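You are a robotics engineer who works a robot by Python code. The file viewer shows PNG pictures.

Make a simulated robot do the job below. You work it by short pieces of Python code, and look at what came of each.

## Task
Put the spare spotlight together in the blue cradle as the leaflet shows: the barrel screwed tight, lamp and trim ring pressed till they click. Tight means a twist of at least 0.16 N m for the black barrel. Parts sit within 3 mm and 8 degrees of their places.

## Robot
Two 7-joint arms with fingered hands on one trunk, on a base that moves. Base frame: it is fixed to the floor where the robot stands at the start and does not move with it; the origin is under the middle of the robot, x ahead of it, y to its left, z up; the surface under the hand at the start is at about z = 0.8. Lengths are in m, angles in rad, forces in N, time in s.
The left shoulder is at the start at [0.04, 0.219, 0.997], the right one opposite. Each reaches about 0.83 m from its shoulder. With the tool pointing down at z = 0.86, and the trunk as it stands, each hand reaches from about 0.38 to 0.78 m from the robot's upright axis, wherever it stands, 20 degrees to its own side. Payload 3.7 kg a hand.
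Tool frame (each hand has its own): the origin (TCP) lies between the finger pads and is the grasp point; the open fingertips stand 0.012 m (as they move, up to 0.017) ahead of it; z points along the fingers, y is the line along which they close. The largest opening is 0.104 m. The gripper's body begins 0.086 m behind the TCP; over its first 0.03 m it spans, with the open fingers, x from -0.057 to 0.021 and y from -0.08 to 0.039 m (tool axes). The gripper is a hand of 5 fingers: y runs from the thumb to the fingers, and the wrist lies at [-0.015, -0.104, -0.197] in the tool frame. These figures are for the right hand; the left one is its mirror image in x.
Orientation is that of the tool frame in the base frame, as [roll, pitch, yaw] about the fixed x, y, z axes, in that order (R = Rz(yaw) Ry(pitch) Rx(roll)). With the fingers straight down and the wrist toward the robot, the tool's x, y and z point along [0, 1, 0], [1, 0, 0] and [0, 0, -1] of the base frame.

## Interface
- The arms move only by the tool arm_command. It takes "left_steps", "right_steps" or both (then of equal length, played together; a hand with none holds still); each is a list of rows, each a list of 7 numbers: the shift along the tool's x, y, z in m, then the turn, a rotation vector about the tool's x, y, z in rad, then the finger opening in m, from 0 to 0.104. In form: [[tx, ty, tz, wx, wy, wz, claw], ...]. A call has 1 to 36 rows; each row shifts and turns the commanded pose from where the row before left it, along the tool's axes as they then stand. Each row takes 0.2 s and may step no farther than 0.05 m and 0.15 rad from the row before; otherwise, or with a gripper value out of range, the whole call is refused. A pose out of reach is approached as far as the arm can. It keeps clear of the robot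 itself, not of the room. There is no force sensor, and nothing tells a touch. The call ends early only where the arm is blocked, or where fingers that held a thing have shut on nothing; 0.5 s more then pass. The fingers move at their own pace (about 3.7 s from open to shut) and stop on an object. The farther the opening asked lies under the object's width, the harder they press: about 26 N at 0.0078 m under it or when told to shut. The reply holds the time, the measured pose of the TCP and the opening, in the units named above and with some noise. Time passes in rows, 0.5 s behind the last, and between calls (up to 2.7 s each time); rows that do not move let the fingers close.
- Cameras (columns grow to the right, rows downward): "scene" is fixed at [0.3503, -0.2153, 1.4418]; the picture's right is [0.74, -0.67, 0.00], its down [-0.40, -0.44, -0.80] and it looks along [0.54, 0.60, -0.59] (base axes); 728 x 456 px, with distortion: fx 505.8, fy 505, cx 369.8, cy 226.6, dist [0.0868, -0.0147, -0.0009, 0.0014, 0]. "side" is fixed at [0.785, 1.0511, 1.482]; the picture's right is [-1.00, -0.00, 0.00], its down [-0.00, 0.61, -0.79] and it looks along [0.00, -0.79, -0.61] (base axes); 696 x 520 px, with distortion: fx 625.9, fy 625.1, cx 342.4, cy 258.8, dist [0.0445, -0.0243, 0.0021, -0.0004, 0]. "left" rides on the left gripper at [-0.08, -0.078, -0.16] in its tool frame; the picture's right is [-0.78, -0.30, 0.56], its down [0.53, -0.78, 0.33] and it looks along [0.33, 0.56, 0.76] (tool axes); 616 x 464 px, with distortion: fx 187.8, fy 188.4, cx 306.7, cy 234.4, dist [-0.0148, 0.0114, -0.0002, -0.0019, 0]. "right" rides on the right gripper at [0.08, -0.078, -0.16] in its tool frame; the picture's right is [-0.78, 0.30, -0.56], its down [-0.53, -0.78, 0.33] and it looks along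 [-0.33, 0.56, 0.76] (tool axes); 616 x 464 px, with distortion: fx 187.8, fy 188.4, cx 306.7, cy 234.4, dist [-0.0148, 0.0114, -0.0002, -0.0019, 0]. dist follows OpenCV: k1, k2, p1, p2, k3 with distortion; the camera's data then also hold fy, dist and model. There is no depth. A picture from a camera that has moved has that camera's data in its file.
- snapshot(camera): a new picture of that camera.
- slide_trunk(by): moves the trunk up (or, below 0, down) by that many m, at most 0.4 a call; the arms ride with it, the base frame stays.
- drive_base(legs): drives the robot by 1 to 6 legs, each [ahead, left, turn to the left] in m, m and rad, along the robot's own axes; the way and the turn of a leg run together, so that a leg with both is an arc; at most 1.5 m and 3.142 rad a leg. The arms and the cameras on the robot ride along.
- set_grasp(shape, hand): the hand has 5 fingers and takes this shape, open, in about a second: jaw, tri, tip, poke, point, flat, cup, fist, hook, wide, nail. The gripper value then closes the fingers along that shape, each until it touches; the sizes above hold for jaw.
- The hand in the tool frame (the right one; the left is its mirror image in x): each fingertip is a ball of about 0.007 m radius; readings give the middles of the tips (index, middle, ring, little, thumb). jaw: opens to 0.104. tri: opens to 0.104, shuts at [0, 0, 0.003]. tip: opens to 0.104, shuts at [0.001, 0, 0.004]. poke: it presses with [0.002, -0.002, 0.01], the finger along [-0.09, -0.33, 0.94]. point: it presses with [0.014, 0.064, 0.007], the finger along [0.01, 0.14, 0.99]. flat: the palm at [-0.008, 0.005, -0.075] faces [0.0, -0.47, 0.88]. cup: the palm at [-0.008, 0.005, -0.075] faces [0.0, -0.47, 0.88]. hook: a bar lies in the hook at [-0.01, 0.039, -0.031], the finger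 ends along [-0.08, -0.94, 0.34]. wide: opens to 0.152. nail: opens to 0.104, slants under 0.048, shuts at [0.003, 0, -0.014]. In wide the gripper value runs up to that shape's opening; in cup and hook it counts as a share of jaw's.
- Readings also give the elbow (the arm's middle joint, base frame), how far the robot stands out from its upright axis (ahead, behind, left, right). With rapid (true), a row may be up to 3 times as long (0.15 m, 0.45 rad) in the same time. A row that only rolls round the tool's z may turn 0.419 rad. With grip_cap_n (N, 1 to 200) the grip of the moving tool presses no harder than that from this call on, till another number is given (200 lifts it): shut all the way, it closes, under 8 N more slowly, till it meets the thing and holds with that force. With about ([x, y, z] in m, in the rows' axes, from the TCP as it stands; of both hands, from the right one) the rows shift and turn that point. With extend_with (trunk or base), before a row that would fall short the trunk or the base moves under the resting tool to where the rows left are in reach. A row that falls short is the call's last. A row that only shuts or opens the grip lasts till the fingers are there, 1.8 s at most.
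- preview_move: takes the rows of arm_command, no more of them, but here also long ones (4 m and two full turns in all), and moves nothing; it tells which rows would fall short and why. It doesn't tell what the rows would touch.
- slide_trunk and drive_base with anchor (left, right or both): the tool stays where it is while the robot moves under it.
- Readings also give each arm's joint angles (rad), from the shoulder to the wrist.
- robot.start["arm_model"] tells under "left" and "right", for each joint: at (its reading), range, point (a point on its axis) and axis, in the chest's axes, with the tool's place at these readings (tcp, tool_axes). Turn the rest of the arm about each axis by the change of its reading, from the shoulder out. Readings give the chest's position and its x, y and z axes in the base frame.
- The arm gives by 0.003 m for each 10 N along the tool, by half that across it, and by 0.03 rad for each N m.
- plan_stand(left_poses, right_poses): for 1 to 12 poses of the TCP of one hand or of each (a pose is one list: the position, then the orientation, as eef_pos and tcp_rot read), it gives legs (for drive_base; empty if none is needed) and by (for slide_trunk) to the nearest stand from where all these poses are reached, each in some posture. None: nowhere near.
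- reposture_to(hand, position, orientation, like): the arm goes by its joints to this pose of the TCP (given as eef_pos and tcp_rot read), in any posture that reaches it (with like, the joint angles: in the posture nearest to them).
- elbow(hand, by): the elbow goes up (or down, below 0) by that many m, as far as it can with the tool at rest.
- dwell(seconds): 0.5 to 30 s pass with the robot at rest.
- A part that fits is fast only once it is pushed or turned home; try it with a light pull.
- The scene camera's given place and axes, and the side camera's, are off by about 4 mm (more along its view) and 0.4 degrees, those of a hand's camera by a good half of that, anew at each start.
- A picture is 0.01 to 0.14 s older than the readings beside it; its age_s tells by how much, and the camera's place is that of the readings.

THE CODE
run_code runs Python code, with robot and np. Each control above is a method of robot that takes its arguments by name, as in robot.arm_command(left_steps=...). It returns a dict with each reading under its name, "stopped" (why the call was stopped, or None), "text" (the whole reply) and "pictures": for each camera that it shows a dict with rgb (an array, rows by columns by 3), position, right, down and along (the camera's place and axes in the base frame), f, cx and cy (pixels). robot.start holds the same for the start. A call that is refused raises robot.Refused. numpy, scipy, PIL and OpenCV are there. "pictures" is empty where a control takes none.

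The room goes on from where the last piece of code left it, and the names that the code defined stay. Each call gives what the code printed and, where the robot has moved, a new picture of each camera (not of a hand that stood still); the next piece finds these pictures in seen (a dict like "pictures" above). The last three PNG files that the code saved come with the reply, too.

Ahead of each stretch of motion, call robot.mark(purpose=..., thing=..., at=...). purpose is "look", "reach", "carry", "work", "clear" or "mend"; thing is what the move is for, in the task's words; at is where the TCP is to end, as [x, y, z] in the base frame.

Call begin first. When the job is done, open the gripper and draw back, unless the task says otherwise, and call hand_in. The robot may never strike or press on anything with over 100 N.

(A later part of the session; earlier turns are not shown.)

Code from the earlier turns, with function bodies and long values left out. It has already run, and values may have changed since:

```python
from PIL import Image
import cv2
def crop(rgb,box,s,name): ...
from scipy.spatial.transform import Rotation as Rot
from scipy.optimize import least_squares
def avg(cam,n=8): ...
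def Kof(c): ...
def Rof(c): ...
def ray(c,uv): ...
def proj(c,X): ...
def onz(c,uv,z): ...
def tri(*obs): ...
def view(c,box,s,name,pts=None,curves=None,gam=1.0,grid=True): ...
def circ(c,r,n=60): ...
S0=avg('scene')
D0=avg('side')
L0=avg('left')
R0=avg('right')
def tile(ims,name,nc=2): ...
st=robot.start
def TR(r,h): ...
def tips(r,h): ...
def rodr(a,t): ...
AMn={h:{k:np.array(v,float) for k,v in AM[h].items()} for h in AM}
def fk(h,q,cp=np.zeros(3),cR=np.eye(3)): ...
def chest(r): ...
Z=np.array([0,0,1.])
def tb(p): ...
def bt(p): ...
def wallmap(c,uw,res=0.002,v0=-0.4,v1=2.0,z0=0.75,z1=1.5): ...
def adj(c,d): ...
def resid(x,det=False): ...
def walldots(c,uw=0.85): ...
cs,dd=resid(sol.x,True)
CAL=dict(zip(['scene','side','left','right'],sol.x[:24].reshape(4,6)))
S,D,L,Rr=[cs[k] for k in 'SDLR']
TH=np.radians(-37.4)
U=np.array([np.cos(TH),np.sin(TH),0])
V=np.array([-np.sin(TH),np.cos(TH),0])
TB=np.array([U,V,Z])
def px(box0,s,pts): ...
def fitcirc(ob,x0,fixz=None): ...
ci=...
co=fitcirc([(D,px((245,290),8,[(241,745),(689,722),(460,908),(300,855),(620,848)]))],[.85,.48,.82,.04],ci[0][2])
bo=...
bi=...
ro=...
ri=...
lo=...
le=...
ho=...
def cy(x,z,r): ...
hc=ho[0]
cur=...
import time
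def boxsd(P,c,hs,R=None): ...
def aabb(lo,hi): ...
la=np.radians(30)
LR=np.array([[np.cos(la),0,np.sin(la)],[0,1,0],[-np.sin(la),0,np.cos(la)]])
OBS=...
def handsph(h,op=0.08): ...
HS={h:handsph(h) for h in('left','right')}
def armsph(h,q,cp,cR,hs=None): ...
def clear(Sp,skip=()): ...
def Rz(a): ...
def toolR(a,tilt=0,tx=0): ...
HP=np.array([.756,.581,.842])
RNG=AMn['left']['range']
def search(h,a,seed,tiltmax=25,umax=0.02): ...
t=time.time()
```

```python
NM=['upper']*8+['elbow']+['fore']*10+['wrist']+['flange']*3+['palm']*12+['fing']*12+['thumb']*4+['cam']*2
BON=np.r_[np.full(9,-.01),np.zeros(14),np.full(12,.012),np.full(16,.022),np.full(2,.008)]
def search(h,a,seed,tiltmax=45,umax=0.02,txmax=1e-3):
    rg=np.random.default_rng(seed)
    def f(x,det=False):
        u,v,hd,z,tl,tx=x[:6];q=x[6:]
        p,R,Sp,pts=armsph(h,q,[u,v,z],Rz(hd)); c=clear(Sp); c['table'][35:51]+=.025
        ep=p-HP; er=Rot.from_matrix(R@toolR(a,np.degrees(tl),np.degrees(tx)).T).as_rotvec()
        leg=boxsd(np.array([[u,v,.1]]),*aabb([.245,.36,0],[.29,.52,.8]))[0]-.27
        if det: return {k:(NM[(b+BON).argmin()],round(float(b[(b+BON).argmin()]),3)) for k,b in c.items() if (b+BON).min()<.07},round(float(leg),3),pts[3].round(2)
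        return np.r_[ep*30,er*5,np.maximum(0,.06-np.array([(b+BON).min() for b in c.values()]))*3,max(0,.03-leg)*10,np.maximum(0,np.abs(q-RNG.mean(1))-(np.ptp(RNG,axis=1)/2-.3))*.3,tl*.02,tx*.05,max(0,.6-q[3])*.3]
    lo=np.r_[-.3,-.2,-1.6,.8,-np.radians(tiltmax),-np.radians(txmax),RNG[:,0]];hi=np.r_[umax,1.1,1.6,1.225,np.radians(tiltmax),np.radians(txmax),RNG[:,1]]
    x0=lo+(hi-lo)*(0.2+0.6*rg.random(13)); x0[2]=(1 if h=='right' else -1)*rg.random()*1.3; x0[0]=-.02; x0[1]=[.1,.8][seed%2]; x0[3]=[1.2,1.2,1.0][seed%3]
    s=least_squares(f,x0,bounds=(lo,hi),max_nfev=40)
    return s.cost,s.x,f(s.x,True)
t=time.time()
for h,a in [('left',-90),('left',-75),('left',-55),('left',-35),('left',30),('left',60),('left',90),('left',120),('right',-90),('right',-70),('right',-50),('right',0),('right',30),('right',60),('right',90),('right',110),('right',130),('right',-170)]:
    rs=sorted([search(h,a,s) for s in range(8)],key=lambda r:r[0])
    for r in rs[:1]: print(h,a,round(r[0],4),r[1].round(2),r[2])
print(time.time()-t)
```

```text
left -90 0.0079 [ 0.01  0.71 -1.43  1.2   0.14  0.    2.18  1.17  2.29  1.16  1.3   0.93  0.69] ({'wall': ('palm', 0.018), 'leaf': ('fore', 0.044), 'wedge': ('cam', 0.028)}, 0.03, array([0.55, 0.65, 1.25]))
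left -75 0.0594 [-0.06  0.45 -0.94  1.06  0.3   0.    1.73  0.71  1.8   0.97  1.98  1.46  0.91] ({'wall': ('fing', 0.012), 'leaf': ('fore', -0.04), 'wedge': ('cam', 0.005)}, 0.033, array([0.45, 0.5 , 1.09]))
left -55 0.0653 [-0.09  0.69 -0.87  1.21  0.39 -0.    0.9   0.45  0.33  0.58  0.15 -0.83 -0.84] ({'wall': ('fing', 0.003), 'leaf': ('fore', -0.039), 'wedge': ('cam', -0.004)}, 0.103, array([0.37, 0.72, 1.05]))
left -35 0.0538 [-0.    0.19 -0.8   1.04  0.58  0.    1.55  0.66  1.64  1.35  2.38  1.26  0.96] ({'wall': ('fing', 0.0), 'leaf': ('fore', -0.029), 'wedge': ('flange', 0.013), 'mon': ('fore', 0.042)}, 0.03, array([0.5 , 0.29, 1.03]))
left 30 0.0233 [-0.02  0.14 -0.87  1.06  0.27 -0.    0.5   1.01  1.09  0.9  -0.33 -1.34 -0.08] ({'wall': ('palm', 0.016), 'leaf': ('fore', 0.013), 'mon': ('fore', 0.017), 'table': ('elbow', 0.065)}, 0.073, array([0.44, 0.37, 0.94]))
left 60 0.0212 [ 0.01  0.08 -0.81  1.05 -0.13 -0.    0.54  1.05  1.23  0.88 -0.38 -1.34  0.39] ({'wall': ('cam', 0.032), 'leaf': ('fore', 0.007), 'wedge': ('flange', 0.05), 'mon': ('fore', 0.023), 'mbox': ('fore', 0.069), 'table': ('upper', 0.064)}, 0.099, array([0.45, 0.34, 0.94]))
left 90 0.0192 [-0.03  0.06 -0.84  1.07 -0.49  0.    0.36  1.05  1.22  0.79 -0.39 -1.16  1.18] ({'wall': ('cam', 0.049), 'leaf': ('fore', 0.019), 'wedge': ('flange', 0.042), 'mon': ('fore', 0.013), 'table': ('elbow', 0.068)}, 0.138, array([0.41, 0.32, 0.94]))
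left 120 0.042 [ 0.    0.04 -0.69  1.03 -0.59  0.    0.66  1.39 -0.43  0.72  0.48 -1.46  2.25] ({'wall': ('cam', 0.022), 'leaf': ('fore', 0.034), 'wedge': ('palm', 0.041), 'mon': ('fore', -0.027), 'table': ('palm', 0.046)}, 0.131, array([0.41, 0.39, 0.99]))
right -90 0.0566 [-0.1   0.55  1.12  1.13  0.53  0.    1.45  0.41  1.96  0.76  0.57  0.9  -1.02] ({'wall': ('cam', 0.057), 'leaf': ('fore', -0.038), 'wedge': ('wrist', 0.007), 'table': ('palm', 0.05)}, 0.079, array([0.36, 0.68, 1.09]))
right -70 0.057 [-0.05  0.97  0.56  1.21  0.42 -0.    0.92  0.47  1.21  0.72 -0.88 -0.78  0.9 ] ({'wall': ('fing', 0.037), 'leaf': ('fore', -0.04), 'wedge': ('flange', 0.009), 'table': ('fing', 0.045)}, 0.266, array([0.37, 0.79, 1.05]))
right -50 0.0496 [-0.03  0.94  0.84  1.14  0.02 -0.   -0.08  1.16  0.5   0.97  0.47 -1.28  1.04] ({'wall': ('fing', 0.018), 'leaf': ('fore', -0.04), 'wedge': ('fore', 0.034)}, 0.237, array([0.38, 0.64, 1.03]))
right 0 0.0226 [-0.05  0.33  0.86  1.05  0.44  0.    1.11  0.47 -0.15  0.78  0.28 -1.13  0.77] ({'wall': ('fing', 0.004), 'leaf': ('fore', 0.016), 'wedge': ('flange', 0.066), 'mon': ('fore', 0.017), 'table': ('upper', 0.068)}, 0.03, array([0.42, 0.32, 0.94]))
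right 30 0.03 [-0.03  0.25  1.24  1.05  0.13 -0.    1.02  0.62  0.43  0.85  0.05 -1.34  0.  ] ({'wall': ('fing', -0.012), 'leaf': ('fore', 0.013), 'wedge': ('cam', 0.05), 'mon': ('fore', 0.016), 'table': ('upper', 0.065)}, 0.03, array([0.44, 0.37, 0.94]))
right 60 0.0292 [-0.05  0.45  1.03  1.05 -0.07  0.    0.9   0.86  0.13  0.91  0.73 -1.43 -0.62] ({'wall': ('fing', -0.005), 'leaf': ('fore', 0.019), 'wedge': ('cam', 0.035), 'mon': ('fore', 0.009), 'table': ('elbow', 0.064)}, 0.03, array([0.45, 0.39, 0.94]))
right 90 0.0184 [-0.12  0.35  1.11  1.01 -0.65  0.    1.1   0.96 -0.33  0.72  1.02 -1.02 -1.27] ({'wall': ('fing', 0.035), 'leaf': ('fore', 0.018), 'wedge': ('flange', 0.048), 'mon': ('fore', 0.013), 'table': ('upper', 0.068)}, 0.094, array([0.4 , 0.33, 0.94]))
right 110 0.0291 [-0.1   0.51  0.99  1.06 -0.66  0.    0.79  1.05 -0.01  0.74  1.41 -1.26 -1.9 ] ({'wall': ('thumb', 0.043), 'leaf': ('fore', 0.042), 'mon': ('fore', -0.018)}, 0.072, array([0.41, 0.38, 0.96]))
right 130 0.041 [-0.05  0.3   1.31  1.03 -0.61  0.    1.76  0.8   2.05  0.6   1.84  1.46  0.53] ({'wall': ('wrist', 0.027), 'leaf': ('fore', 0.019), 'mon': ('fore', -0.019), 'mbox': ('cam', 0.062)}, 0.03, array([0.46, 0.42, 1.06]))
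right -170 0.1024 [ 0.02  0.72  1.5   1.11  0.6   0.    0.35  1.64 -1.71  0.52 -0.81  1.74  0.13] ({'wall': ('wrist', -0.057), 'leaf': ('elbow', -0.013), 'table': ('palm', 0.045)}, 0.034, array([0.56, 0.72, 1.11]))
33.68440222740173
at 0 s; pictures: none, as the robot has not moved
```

```python
def refine(h,a,x0,tiltmax=35,umax=0.02,txmax=1e-3,hdmax=1.6,zmax=1.225):
    def f(x,det=False):
        u,v,hd,z,tl,tx=x[:6];q=x[6:]
        p,R,Sp,pts=armsph(h,q,[u,v,z],Rz(hd)); c=clear(Sp); c['table'][35:51]+=.025
        ep=p-HP; er=Rot.from_matrix(R@toolR(a,np.degrees(tl),np.degrees(tx)).T).as_rotvec()
        leg=boxsd(np.array([[u,v,.1]]),*aabb([.245,.36,0],[.29,.52,.8]))[0]-.27
        if det: return {k:(NM[(b+BON).argmin()],round(float(b[(b+BON).argmin()]),3)) for k,b in c.items() if (b+BON).min()<.07},round(float(leg),3),pts[3].round(2)
        return np.r_[ep*30,er*5,np.maximum(0,.06-np.concatenate([np.sort(b+BON)[:3] for b in c.values()]))*2,max(0,.04-leg)*10,np.maximum(0,np.abs(q-RNG.mean(1))-(np.ptp(RNG,axis=1)/2-.3))*.3,tl*.05,tx*.1,max(0,.7-q[3])*.3]
    lo=np.r_[-.3,-.2,-hdmax,.8,-np.radians(tiltmax),-np.radians(txmax),RNG[:,0]];hi=np.r_[umax,1.1,hdmax,zmax,np.radians(tiltmax),np.radians(txmax),RNG[:,1]]
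    s=least_squares(f,np.clip(x0,lo+1e-7,hi-1e-7),bounds=(lo,hi),max_nfev=60)
    return s.cost,s.x,f(s.x,True)
seeds={('left',-90):[0.01,0.71,-1.43,1.2,0.14,0.,2.18,1.17,2.29,1.16,1.3,0.93,0.69],('left',-60):[0.02,0.71,-1.34,1.22,-0.07,0,-0.15,1.72,-0.92,1.22,0.38,0.35,1.6],
('right',90):[0.02,0.71,1.21,1.22,-0.14,0,0.15,1.65,-1.7,0.86,0.72,1.07,0.71],('right',-90):[0.02,0.71,1.21,1.22,0,0,0.15,1.65,-1.5,1.0,-1.5,1.07,-1.],('left',90):[0.02,0.15,-1.4,1.22,0,0,0.15,1.65,-1.5,1.0,-1.5,1.07,-1.]}
SOL={}
for (h,a0),x0 in seeds.items():
    for dr in (1,-1):
        x=np.array(x0)
        for a in range(a0 if dr>0 else a0-15,a0+dr*46,dr*15):
            r=refine(h,a,x);x=r[1];SOL[h,a0,a]=r
    for k in sorted(k for k in SOL if k[:2]==(h,a0)): r=SOL[k];print(k,round(r[0],4),r[1].round(2),r[2])
```

```text
0.99  0.96  1.1  -0.09] ({'wall': ('wrist', 0.015), 'leaf': ('fore', 0.039), 'wedge': ('cam', 0.047)}, 0.04, array([0.56, 0.73, 1.23]))
('left', -90, -120) 0.0067 [ 0.02  0.73 -1.46  1.22  0.45  0.    2.49  1.39  2.27  1.1   1.    0.91  0.14] ({'wall': ('wrist', 0.028), 'leaf': ('fore', 0.044), 'wedge': ('cam', 0.018)}, 0.04, array([0.56, 0.72, 1.25]))
('left', -90, -105) 0.0063 [ 0.02  0.73 -1.46  1.22  0.29  0.    2.51  1.35  2.27  1.14  0.99  0.79  0.45] ({'wall': ('wrist', 0.031), 'leaf': ('fore', 0.047), 'wedge': ('cam', 0.016)}, 0.04, array([0.56, 0.71, 1.26]))
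('left', -90, -90) 0.0065 [ 0.02  0.73 -1.46  1.22  0.18  0.    2.54  1.32  2.27  1.18  1.03  0.67  0.69] ({'wall': ('palm', 0.02), 'leaf': ('fore', 0.047), 'wedge': ('cam', 0.022)}, 0.04, array([0.56, 0.71, 1.27]))
('left', -90, -75) 0.0103 [ 0.02  0.73 -1.45  1.22  0.05  0.    2.54  1.32  2.27  1.2   1.06  0.61  0.95] ({'wall': ('palm', 0.007), 'leaf': ('cam', 0.037), 'wedge': ('cam', 0.035)}, 0.04, array([0.56, 0.71, 1.27]))
('left', -90, -60) 0.015 [ 0.02  0.73 -1.45  1.22 -0.05  0.    2.54  1.3   2.27  1.25  1.19  0.52  1.09] ({'wall': ('palm', -0.0), 'leaf': ('fore', 0.041), 'wedge': ('cam', 0.044)}, 0.04, array([0.56, 0.71, 1.28]))
('left', -90, -45) 0.0193 [ 0.02  0.73 -1.44  1.22 -0.19  0.    2.54  1.3   2.27  1.27  1.33  0.49  1.24] ({'wall': ('palm', -0.004), 'leaf': ('fore', 0.035), 'wedge': ('cam', 0.056)}, 0.04, array([0.56, 0.72, 1.28]))
('left', -60, -105) 0.0063 [ 0.02  0.73 -1.44  1.22  0.29  0.   -0.75  1.82 -0.75  1.14  1.    0.78  0.46] ({'wall': ('wrist', 0.031), 'leaf': ('fore', 0.048), 'wedge': ('cam', 0.016)}, 0.04, array([0.56, 0.71, 1.26]))
('left', -60, -90) 0.0065 [ 0.02  0.73 -1.44  1.22  0.18  0.   -0.68  1.83 -0.8   1.18  1.03  0.67  0.7 ] ({'wall': ('palm', 0.02), 'leaf': ('fore', 0.047), 'wedge': ('cam', 0.022)}, 0.04, array([0.56, 0.71, 1.27]))
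('left', -60, -75) 0.0103 [ 0.02  0.73 -1.45  1.22  0.05  0.   -0.45  1.8  -0.94  1.19  0.94  0.56  1.01] ({'wall': ('palm', 0.007), 'leaf': ('cam', 0.038), 'wedge': ('cam', 0.035)}, 0.04, array([0.56, 0.72, 1.27]))
('left', -60, -60) 0.015 [ 0.02  0.73 -1.46  1.22 -0.05  0.   -0.46  1.82 -0.98  1.24  1.14  0.51  1.11] ({'wall': ('palm', -0.0), 'leaf': ('fore', 0.041), 'wedge': ('cam', 0.044)}, 0.04, array([0.56, 0.71, 1.28]))
('left', -60, -45) 0.0193 [ 0.02  0.73 -1.43  1.22 -0.19  0.   -0.64  1.85 -0.84  1.27  1.33  0.49  1.25] ({'wall': ('palm', -0.004), 'leaf': ('fore', 0.035), 'wedge': ('cam', 0.056)}, 0.04, array([0.56, 0.72, 1.28]))
('left', -60, -30) 0.0223 [ 0.02  0.73 -1.43  1.22 -0.41  0.   -0.58  1.8  -0.92  1.28  1.5   0.56  1.38] ({'wall': ('fing', -0.014), 'leaf': ('fore', 0.026), 'wedge': ('wrist', 0.058), 'table': ('fing', 0.045)}, 0.04, array([0.56, 0.73, 1.27]))
('left', -60, -15) 0.0278 [ 0.02  0.73 -1.45  1.22 -0.36  0.   -0.5   1.86 -0.99  1.46  2.1   0.42  0.99] ({'wall': ('fing', -0.008), 'leaf': ('fore', 0.007), 'wedge': ('wrist', 0.037), 'table': ('fing', 0.046)}, 0.04, array([0.55, 0.71, 1.29]))
('right', 90, 45) 0.0247 [ 0.02  0.73  1.18  1.22 -0.01  0.   -0.8   1.83 -1.09  1.2   1.5   0.85  0.91] ({'wall': ('fing', -0.011), 'leaf': ('fore', 0.017), 'wedge': ('cam', 0.037), 'mon': ('wrist', 0.036)}, 0.04, array([0.55, 0.62, 1.26]))
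('right', 90, 60) 0.0201 [ 0.02  0.73  1.25  1.22 -0.02  0.   -0.64  1.71 -1.31  1.03  1.34  1.03  0.86] ({'wall': ('palm', 0.003), 'leaf': ('fore', 0.027), 'wedge': ('cam', 0.042), 'mon': ('wrist', 0.029)}, 0.04, array([0.55, 0.62, 1.24]))
('right', 90, 75) 0.0146 [ 0.02  0.73  1.24  1.22 -0.13  0.   -0.62  1.7  -1.29  0.98  1.24  1.08  0.66] ({'wall': ('palm', 0.012), 'leaf': ('fore', 0.029), 'wedge': ('cam', 0.048), 'mon': ('wrist', 0.029)}, 0.039, array([0.55, 0.61, 1.24]))
('right', 90, 90) 0.0108 [ 0.02  0.73  1.26  1.22 -0.18  0.   -0.04  1.64 -1.81  0.85  1.05  1.19  0.54] ({'wall': ('palm', 0.021), 'leaf': ('fore', 0.032), 'mon': ('wrist', 0.032)}, 0.039, array([0.54, 0.6 , 1.22]))
('right', 90, 105) 0.0117 [ 0.02  0.73  1.17  1.2  -0.27  0.   -0.86  1.72 -0.98  0.83  0.99  1.29  0.36] ({'wall': ('wrist', 0.027), 'leaf': ('fore', 0.031), 'mon': ('wrist', 0.034)}, 0.039, array([0.54, 0.59, 1.21]))
('right', 90, 120) 0.0211 [ 0.02  0.73  1.17  1.18 -0.38  0.   -0.86  1.72 -1.    0.76  0.95  1.44  0.15] ({'wall': ('wrist', 0.017), 'leaf': ('fore', 0.024), 'mon': ('cam', 0.002)}, 0.038, array([0.54, 0.58, 1.19]))
('right', 90, 135) 0.0385 [ 0.02  0.73  1.13  1.14 -0.47  0.   -0.87  1.74 -0.93  0.65  0.83  1.61  0.02] ({'wall': ('wrist', -0.001), 'leaf': ('fore', 0.008), 'mon': ('cam', -0.004)}, 0.036, array([0.54, 0.57, 1.15]))
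('right', -90, -135) 0.0132 [ 0.02  0.74  1.44  1.22  0.61  0.   -0.86  1.71 -0.69  1.07 -1.06  1.07  0.18] ({'wall': ('cam', 0.004), 'leaf': ('fore', 0.026), 'wedge': ('palm', 0.045), 'table': ('palm', 0.045)}, 0.047, array([0.56, 0.74, 1.23]))
('right', -90, -120) 0.0114 [ 0.02  0.73  1.39  1.22  0.47  0.   -0.81  1.81 -0.76  1.22 -1.11  0.87  0.01] ({'wall': ('cam', 0.002), 'leaf': ('fore', 0.026), 'wedge': ('palm', 0.044), 'table': ('fing', 0.044)}, 0.04, array([0.56, 0.73, 1.26]))
('right', -90, -105) 0.0124 [ 0.02  0.73  1.4   1.22  0.32  0.   -0.58  1.83 -1.03  1.3  -1.15  0.72 -0.26] ({'wall': ('cam', -0.005), 'leaf': ('fore', 0.027), 'wedge': ('flange', 0.058), 'table': ('fing', 0.047)}, 0.04, array([0.56, 0.72, 1.27]))
('right', -90, -90) 0.0131 [ 0.02  0.73  1.38  1.22  0.2   0.   -0.54  1.86 -1.09  1.35 -1.21  0.6  -0.48] ({'wall': ('cam', -0.006), 'leaf': ('fore', 0.026), 'wedge': ('flange', 0.058)}, 0.04, array([0.55, 0.71, 1.28]))
('right', -90, -75) 0.0121 [ 0.02  0.73  1.35  1.22  0.08  0.   -0.62  1.9  -1.05  1.38 -1.24  0.5  -0.72] ({'wall': ('cam', -0.002), 'leaf': ('fore', 0.026), 'wedge': ('flange', 0.06)}, 0.04, array([0.55, 0.71, 1.29]))
('right', -90, -60) 0.0109 [ 0.02  0.73  1.35  1.22 -0.06  0.   -0.65  1.9  -1.04  1.37 -1.25  0.45 -1.  ] ({'wall': ('cam', 0.004), 'leaf': ('fore', 0.029), 'wedge': ('flange', 0.066)}, 0.04, array([0.55, 0.71, 1.29]))
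('right', -90, -45) 0.0106 [ 0.02  0.73  1.33  1.22 -0.23  0.   -0.68  1.91 -0.96  1.36 -1.38  0.49 -1.21] ({'wall': ('cam', 0.018), 'leaf': ('fore', 0.029), 'wedge': ('wrist', 0.066)}, 0.04, array([0.55, 0.71, 1.29]))
('left', 90, 45) 0.0244 [ 0.02  0.15 -0.96  1.22  0.13  0.   -0.85  1.72 -0.73  0.91 -1.03  0.31 -1.96] ({'wall': ('palm', 0.021), 'leaf': ('fore', 0.009), 'wedge': ('flange', 0.069), 'mon': ('fore', 0.023)}, 0.039, array([0.5 , 0.39, 1.24]))
('left', 90, 60) 0.0246 [ 0.02  0.15 -0.97  1.22 -0.02  0.   -0.86  1.73 -0.77  0.92 -0.95  0.32 -1.71] ({'wall': ('cam', 0.015), 'leaf': ('fore', 0.01), 'wedge': ('flange', 0.064), 'mon': ('fore', 0.021)}, 0.039, array([0.5 , 0.39, 1.24]))
('left', 90, 75) 0.0267 [ 0.02  0.15 -0.96  1.22 -0.14  0.   -0.86  1.73 -0.71  0.94 -1.14  0.41 -1.28] ({'wall': ('cam', 0.008), 'leaf': ('fore', 0.011), 'wedge': ('flange', 0.061), 'mon': ('fore', 0.016)}, 0.039, array([0.5 , 0.39, 1.24]))
('left', 90, 90) 0.0307 [ 0.02  0.15 -1.04  1.22 -0.26  0.    0.08  1.66 -1.57  0.94 -1.31  0.51 -0.91] ({'wall': ('cam', 0.006), 'leaf': ('fore', 0.017), 'wedge': ('palm', 0.048), 'mon': ('fore', 0.003)}, 0.039, array([0.5 , 0.39, 1.24]))
('left', 90, 105) 0.037 [ 0.02  0.15 -1.01  1.22 -0.34  0.    0.18  1.62 -1.46  0.89 -1.48  0.77 -0.65] ({'wall': ('cam', -0.0), 'leaf': ('fore', 0.026), 'wedge': ('palm', 0.047), 'mon': ('fore', -0.008), 'table': ('fing', 0.047)}, 0.039, array([0.5 , 0.4 , 1.22]))
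('left', 90, 120) 0.0468 [ 0.02  0.15 -0.96  1.19 -0.45  0.    0.28  1.62 -1.29  0.91 -1.67  1.07 -0.4 ] ({'wall': ('cam', 0.0), 'leaf': ('fore', 0.025), 'wedge': ('palm', 0.044), 'mon': ('fore', -0.016), 'table': ('fing', 0.044)}, 0.039, array([0.49, 0.42, 1.19]))
('left', 90, 135) 0.0605 [ 0.02  0.15 -0.99  1.13 -0.51  0.    0.31  1.64 -1.15  0.8  -1.67  1.34 -0.32] ({'wall': ('cam', -0.009), 'leaf': ('fore', 0.029), 'wedge': ('palm', 0.051), 'mon': ('fore', -0.027), 'table': ('palm', 0.051)}, 0.038, array([0.49, 0.41, 1.14]))
at 0 s; pictures: none, as the robot has not moved
```

```python
cc=tb(ci[0][:3])
X,e=tri((D,px((245,290),8,(773,476))),(S,px((290,205),12,(292,360)))); print(tb(X),e)
zt=X[2]
print((tb(onz(D,px((245,290),8,[(555,430),(612,383),(645,402),(592,452),(684,503),(738,455),(773,476),(720,528)]),zt))-cc)[:,:2])
print((tb(onz(D,px((245,290),8,[(718,660),(775,605),(663,540)]),.8135))-cc)[:,:2])
print((tb(onz(S,px((290,205),12,[(303,520),(370,519),(455,516),(527,514)]),.8135))-cc)[:,:2])
TL,TR_,BL=dd['lTL'][0],dd['lTR'][0],dd['lBL'][0]
def rect(c,W=1680,H=1200):
    a,b=np.meshgrid(np.linspace(0,1,W),np.linspace(0,1,H)); X=TL+a.reshape(-1,1)*(TR_-TL)+b.reshape(-1,1)*(BL-TL); p=proj(c,X)
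    return cv2.remap(c['rgb'],p[:,0].reshape(H,W).astype('f'),p[:,1].reshape(H,W).astype('f'),cv2.INTER_LANCZOS4)
Image.fromarray(rect(D)).save('a.png');Image.fromarray(rect(L)).save('b.png')
```

```text
[0.3582 0.8269 0.8468] [array([-0.2, -0.1]), array([-0.1,  0.1])]
[[ 0.0185 -0.0471]
 [ 0.0178 -0.0621]
 [ 0.0103 -0.062 ]
 [ 0.01   -0.047 ]
 [-0.0102 -0.0472]
 [-0.0106 -0.0619]
 [-0.0184 -0.0616]
 [-0.0187 -0.0464]]
[[-0.0182 -0.0461]
 [-0.0183 -0.0624]
 [ 0.0071 -0.0625]]
[[-0.0183 -0.0613]
 [-0.0073 -0.0619]
 [ 0.0067 -0.0621]
 [ 0.0186 -0.0624]]
at 0 s; pictures: a.png, b.png
```

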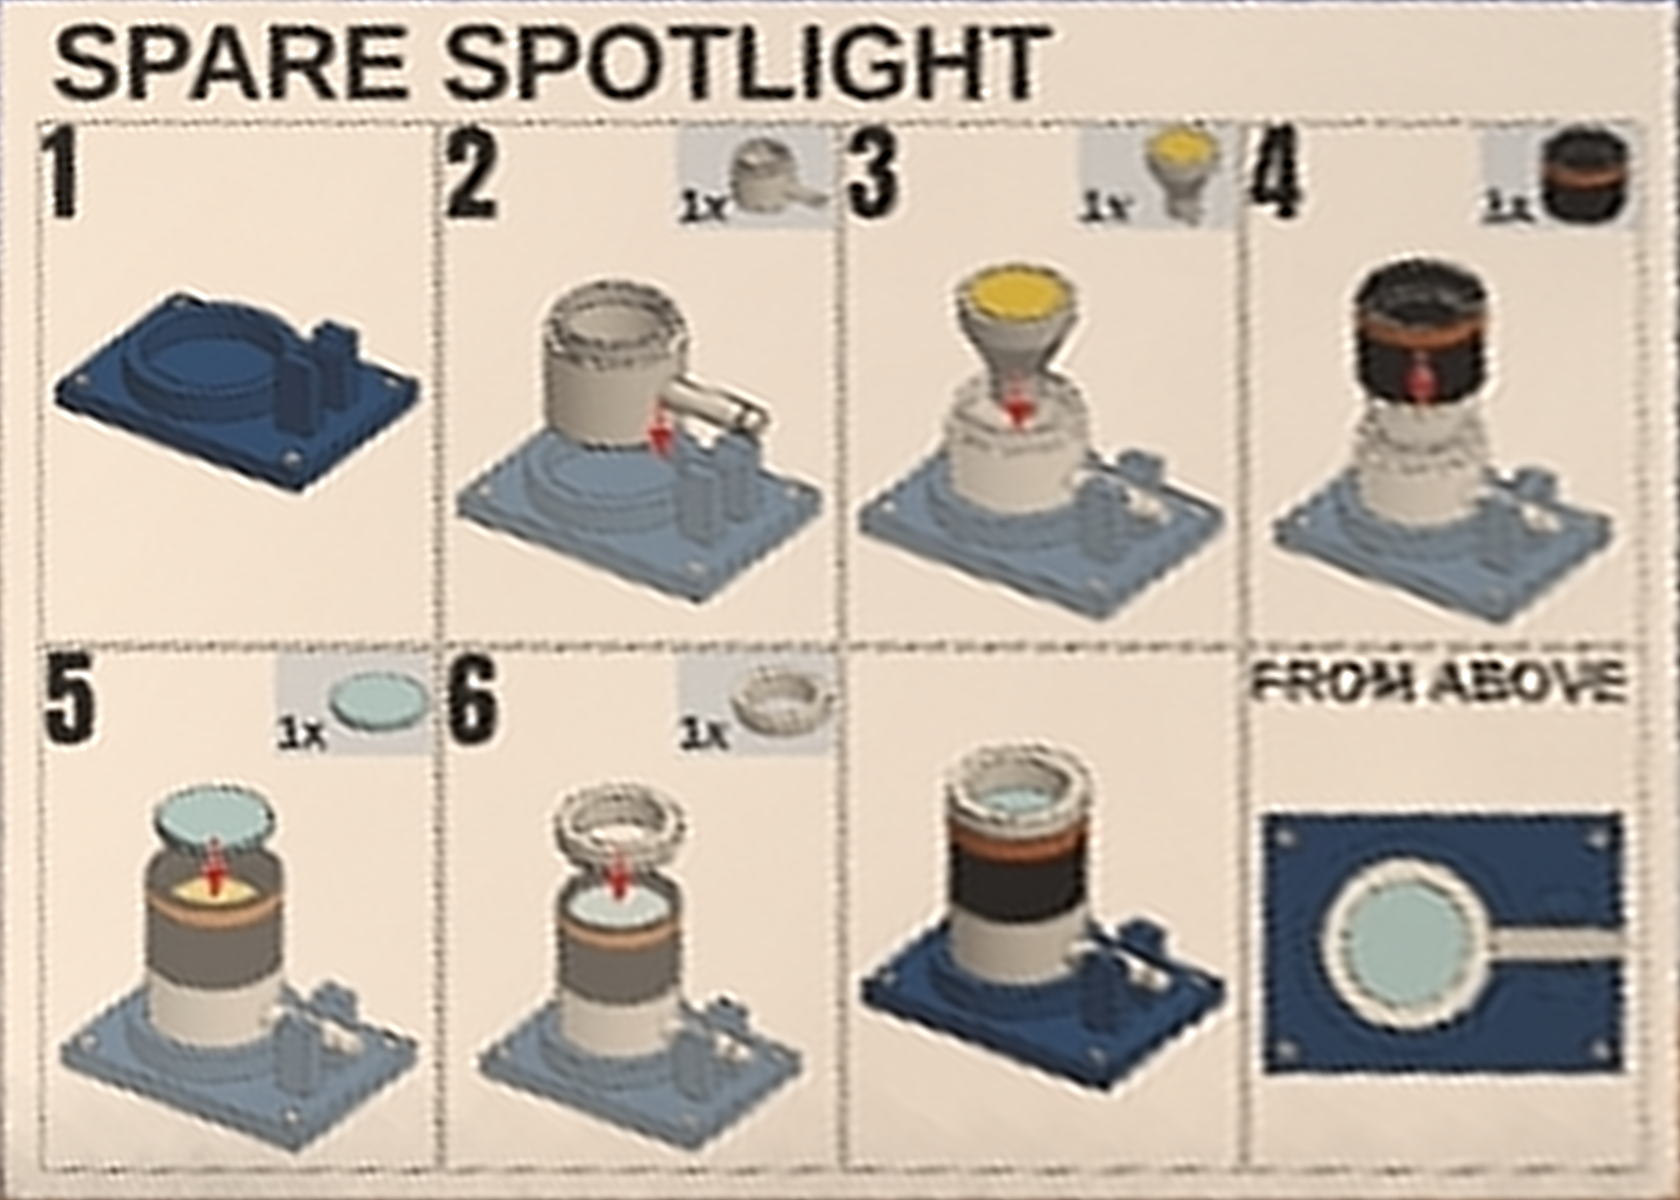

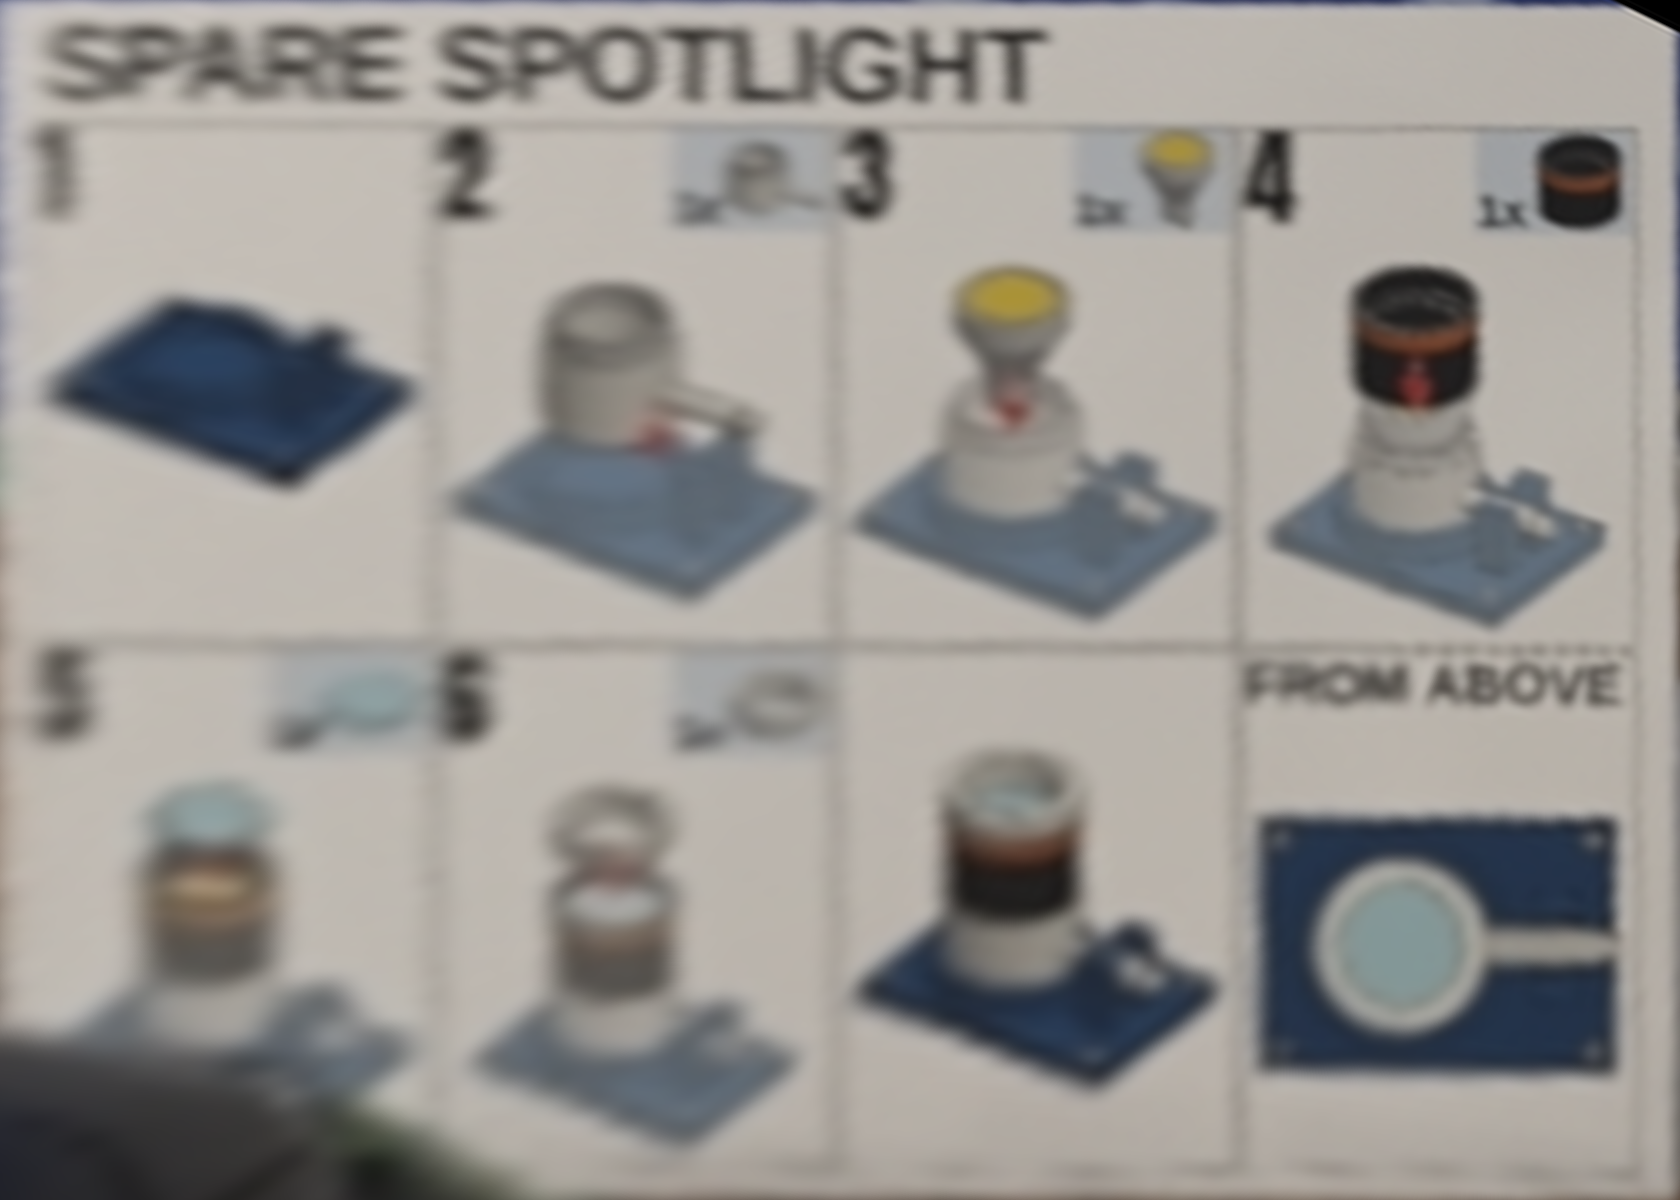

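```python
def floormap(c,z=0,res=0.005):
    uu,vv=np.meshgrid(np.arange(-1.5,1,res),np.arange(2.5,-1,-res))
    X=bt(np.c_[uu.ravel(),vv.ravel(),np.full(uu.size,z)])
    Y=(X-c['position'])@Rof(c).T
    ok=(Y[:,2]>0.05)&(np.abs(Y[:,0]/Y[:,2])<c['cx']/c['f']*1.2)&(np.abs(Y[:,1]/Y[:,2])<c['cy']/c['f']*1.2)
    p=proj(c,X);p[~ok]=-10
    m=cv2.remap(c['rgb'],p[:,0].reshape(uu.shape).astype('f'),p[:,1].reshape(uu.shape).astype('f'),cv2.INTER_CUBIC)
    for u,v in((0,0),(-.11,.25),(-.09,.7)): cv2.circle(m,(int((u+1.5)/res),int((2.5-v)/res)),int(.27/res),(255,0,0),1)
    return Image.fromarray(m)
tile([floormap(c) for c in(L,S,D)],'a.png',3)
view(L,(0,180,400,464),3,'b.png',gam=.6)
```

```text
at 0 s; pictures: a.png, b.png
```

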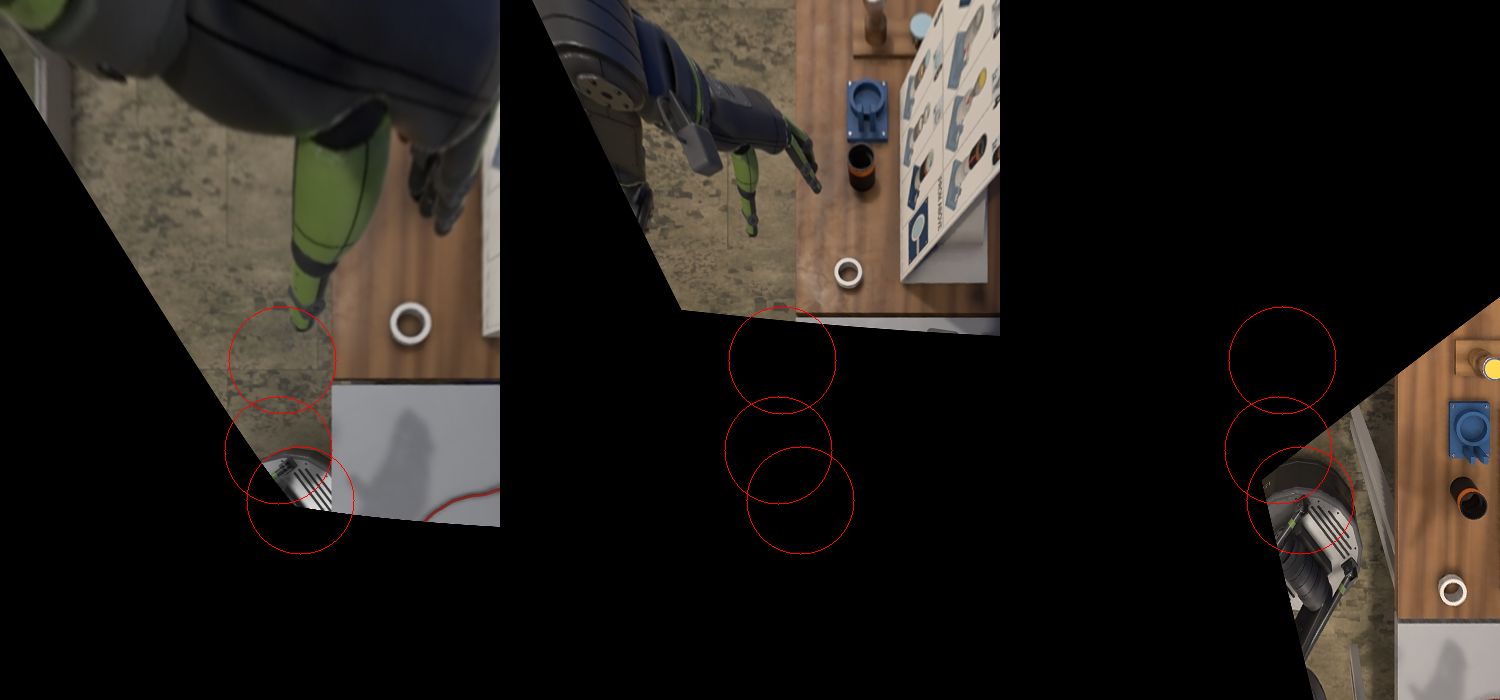

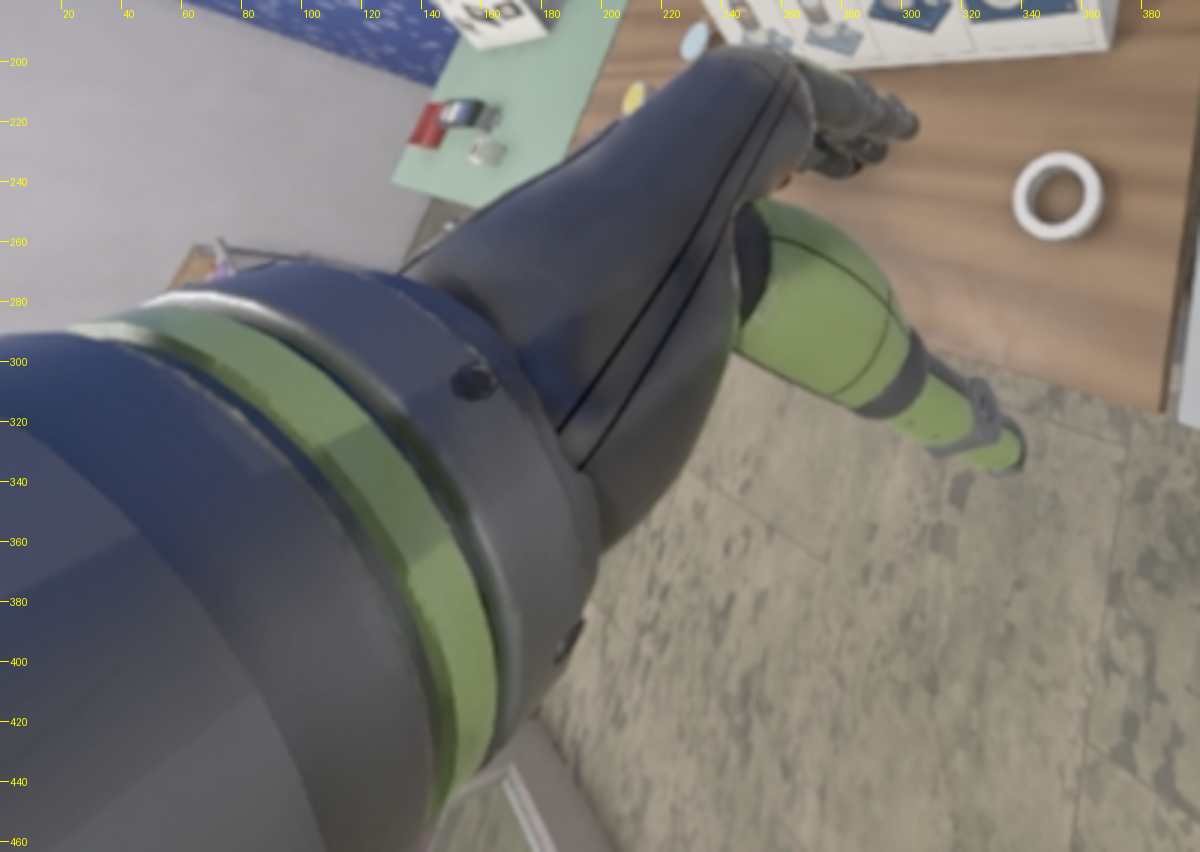

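```python
last=st
def show(r,h='right'):
    global last
    last=r
    p,R=TR(r,h); Rt=TB@R
    b=r['robot x, y, heading']
    print('stopped',r['stopped'],'t',r['time_s'],'| tcp',tb(p),'a %.1f'%np.degrees(np.arctan2(Rt[1,1],Rt[0,1])),'z',Rt[:,2],'w',r[h+'_gripper_width'])
    print(' q',r[h+'_joint angles'],'elbow',tb(r[h+'_elbow']),'base',tb([b[0],b[1],0])[:2],'%.1f'%np.degrees(b[2]-TH),'chest',tb(r['chest position']))
robot.mark(purpose='reach',thing='housing',at=bt(HP).tolist())
r=robot.drive_base(legs=[[0.064,0.266,0.595],[0.394,0.115,0]])
show(r); print(r['text'])
```

```text
stopped None t 4.7 | tcp [0.2391 1.0477 1.0556] a 71.8 z [-0.0011 -0.0034 -1.    ] w 0.1038
 q [1.599, 0.6, -0.651, 1.522, 0.986, -2.012, 0.55] elbow [0.3037 0.7888 1.0227] base [-0.1628  0.619 ] 71.7 chest [-0.1621  0.6184  0.9958]
time_s: 4.7
left_eef_pos: [0.5291, 1.0445, 1.0047]
left_tcp_rot: [-3.137, 0.001, 2.169]
left_gripper_width: 0.1036
left_shape: jaw
left_fingertips: [[-0.005, 0.0579, 0.003], [0.0111, 0.0582, 0.0042], [0.0278, 0.0603, -0.0005], [0.0437, 0.0564, -0.0188], [-0.0005, -0.0592, 0.0018]]
left_joint angles: [1.477, 0.684, -0.686, 1.833, 1.08, -2.012, 0.784]
left_elbow: [0.2589, 1.0936, 0.9882]
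right_eef_pos: [0.8263, 0.6871, 1.0556]
right_tcp_rot: [-3.138, 0.0, 2.171]
right_gripper_width: 0.1038
right_shape: jaw
right_fingertips: [[0.0058, 0.0575, 0.0029], [-0.0111, 0.0587, 0.0033], [-0.028, 0.0591, -0.0004], [-0.0427, 0.0566, -0.0189], [-0.0001, -0.0594, 0.0021]]
right_joint angles: [1.599, 0.6, -0.651, 1.522, 0.986, -2.012, 0.55]
right_elbow: [0.7204, 0.4422, 1.0227]
trunk travel left (down, up): [-0.234, 0.238]
robot x, y, heading: [0.2466, 0.5906, 0.599]
stands out: [0.612, 0.424, 0.489, 0.467]
chest position: [0.2468, 0.5897, 0.9958]
chest axes: [[0.8258, 0.564, -0.0024], [-0.564, 0.8258, -0.0001], [0.0019, 0.0014, 1.0]]
at 5 s; pictures: scene, right, left, side
```

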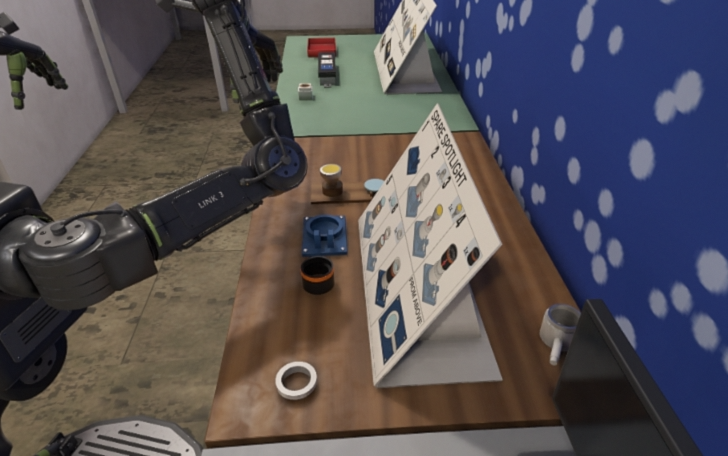

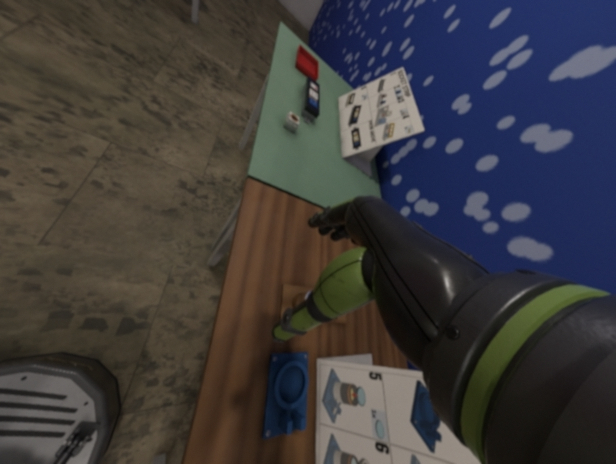

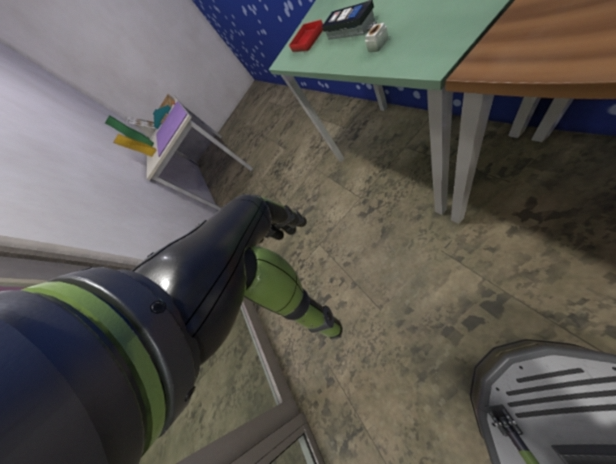

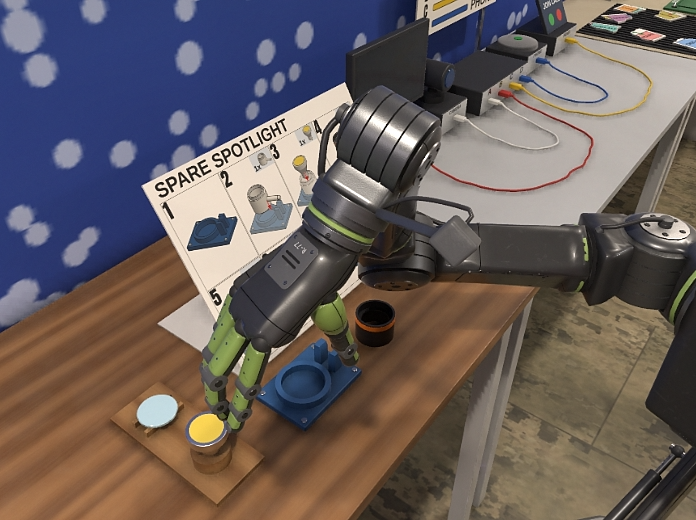

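```python
LOG=[dict(r=st,scene=S0,side=D0,left=L0,right=R0)]
def grab(cams=('scene','side','right'),n=6):
    e=dict(r=last)
    for k in cams: e[k]=avg(k,n)
    LOG.append(e); return [adj(e[k],CAL[k]) for k in cams]
S,D,Rr=grab()
view(D,(190,270,380,450),6,'a.png',pts=proj(D,tips(last,'right')),gam=.7)
r=robot.slide_trunk(by=0.228); show(r); print(r['stands out'],r['trunk travel left (down, up)'])
```

```text
stopped None t 8.2 | tcp [0.2418 1.0485 1.2835] a 71.8 z [-0.0005 -0.0015 -1.    ] w 0.1038
 q [1.597, 0.604, -0.649, 1.531, 0.99, -2.014, 0.553] elbow [0.3047 0.7887 1.2488] base [-0.1627  0.619 ] 71.7 chest [-0.1617  0.6198  1.223 ]
[0.613, 0.296, 0.489, 0.468] [-0.462, 0.01]
at 8 s; pictures: scene, right, left, side, a.png
```

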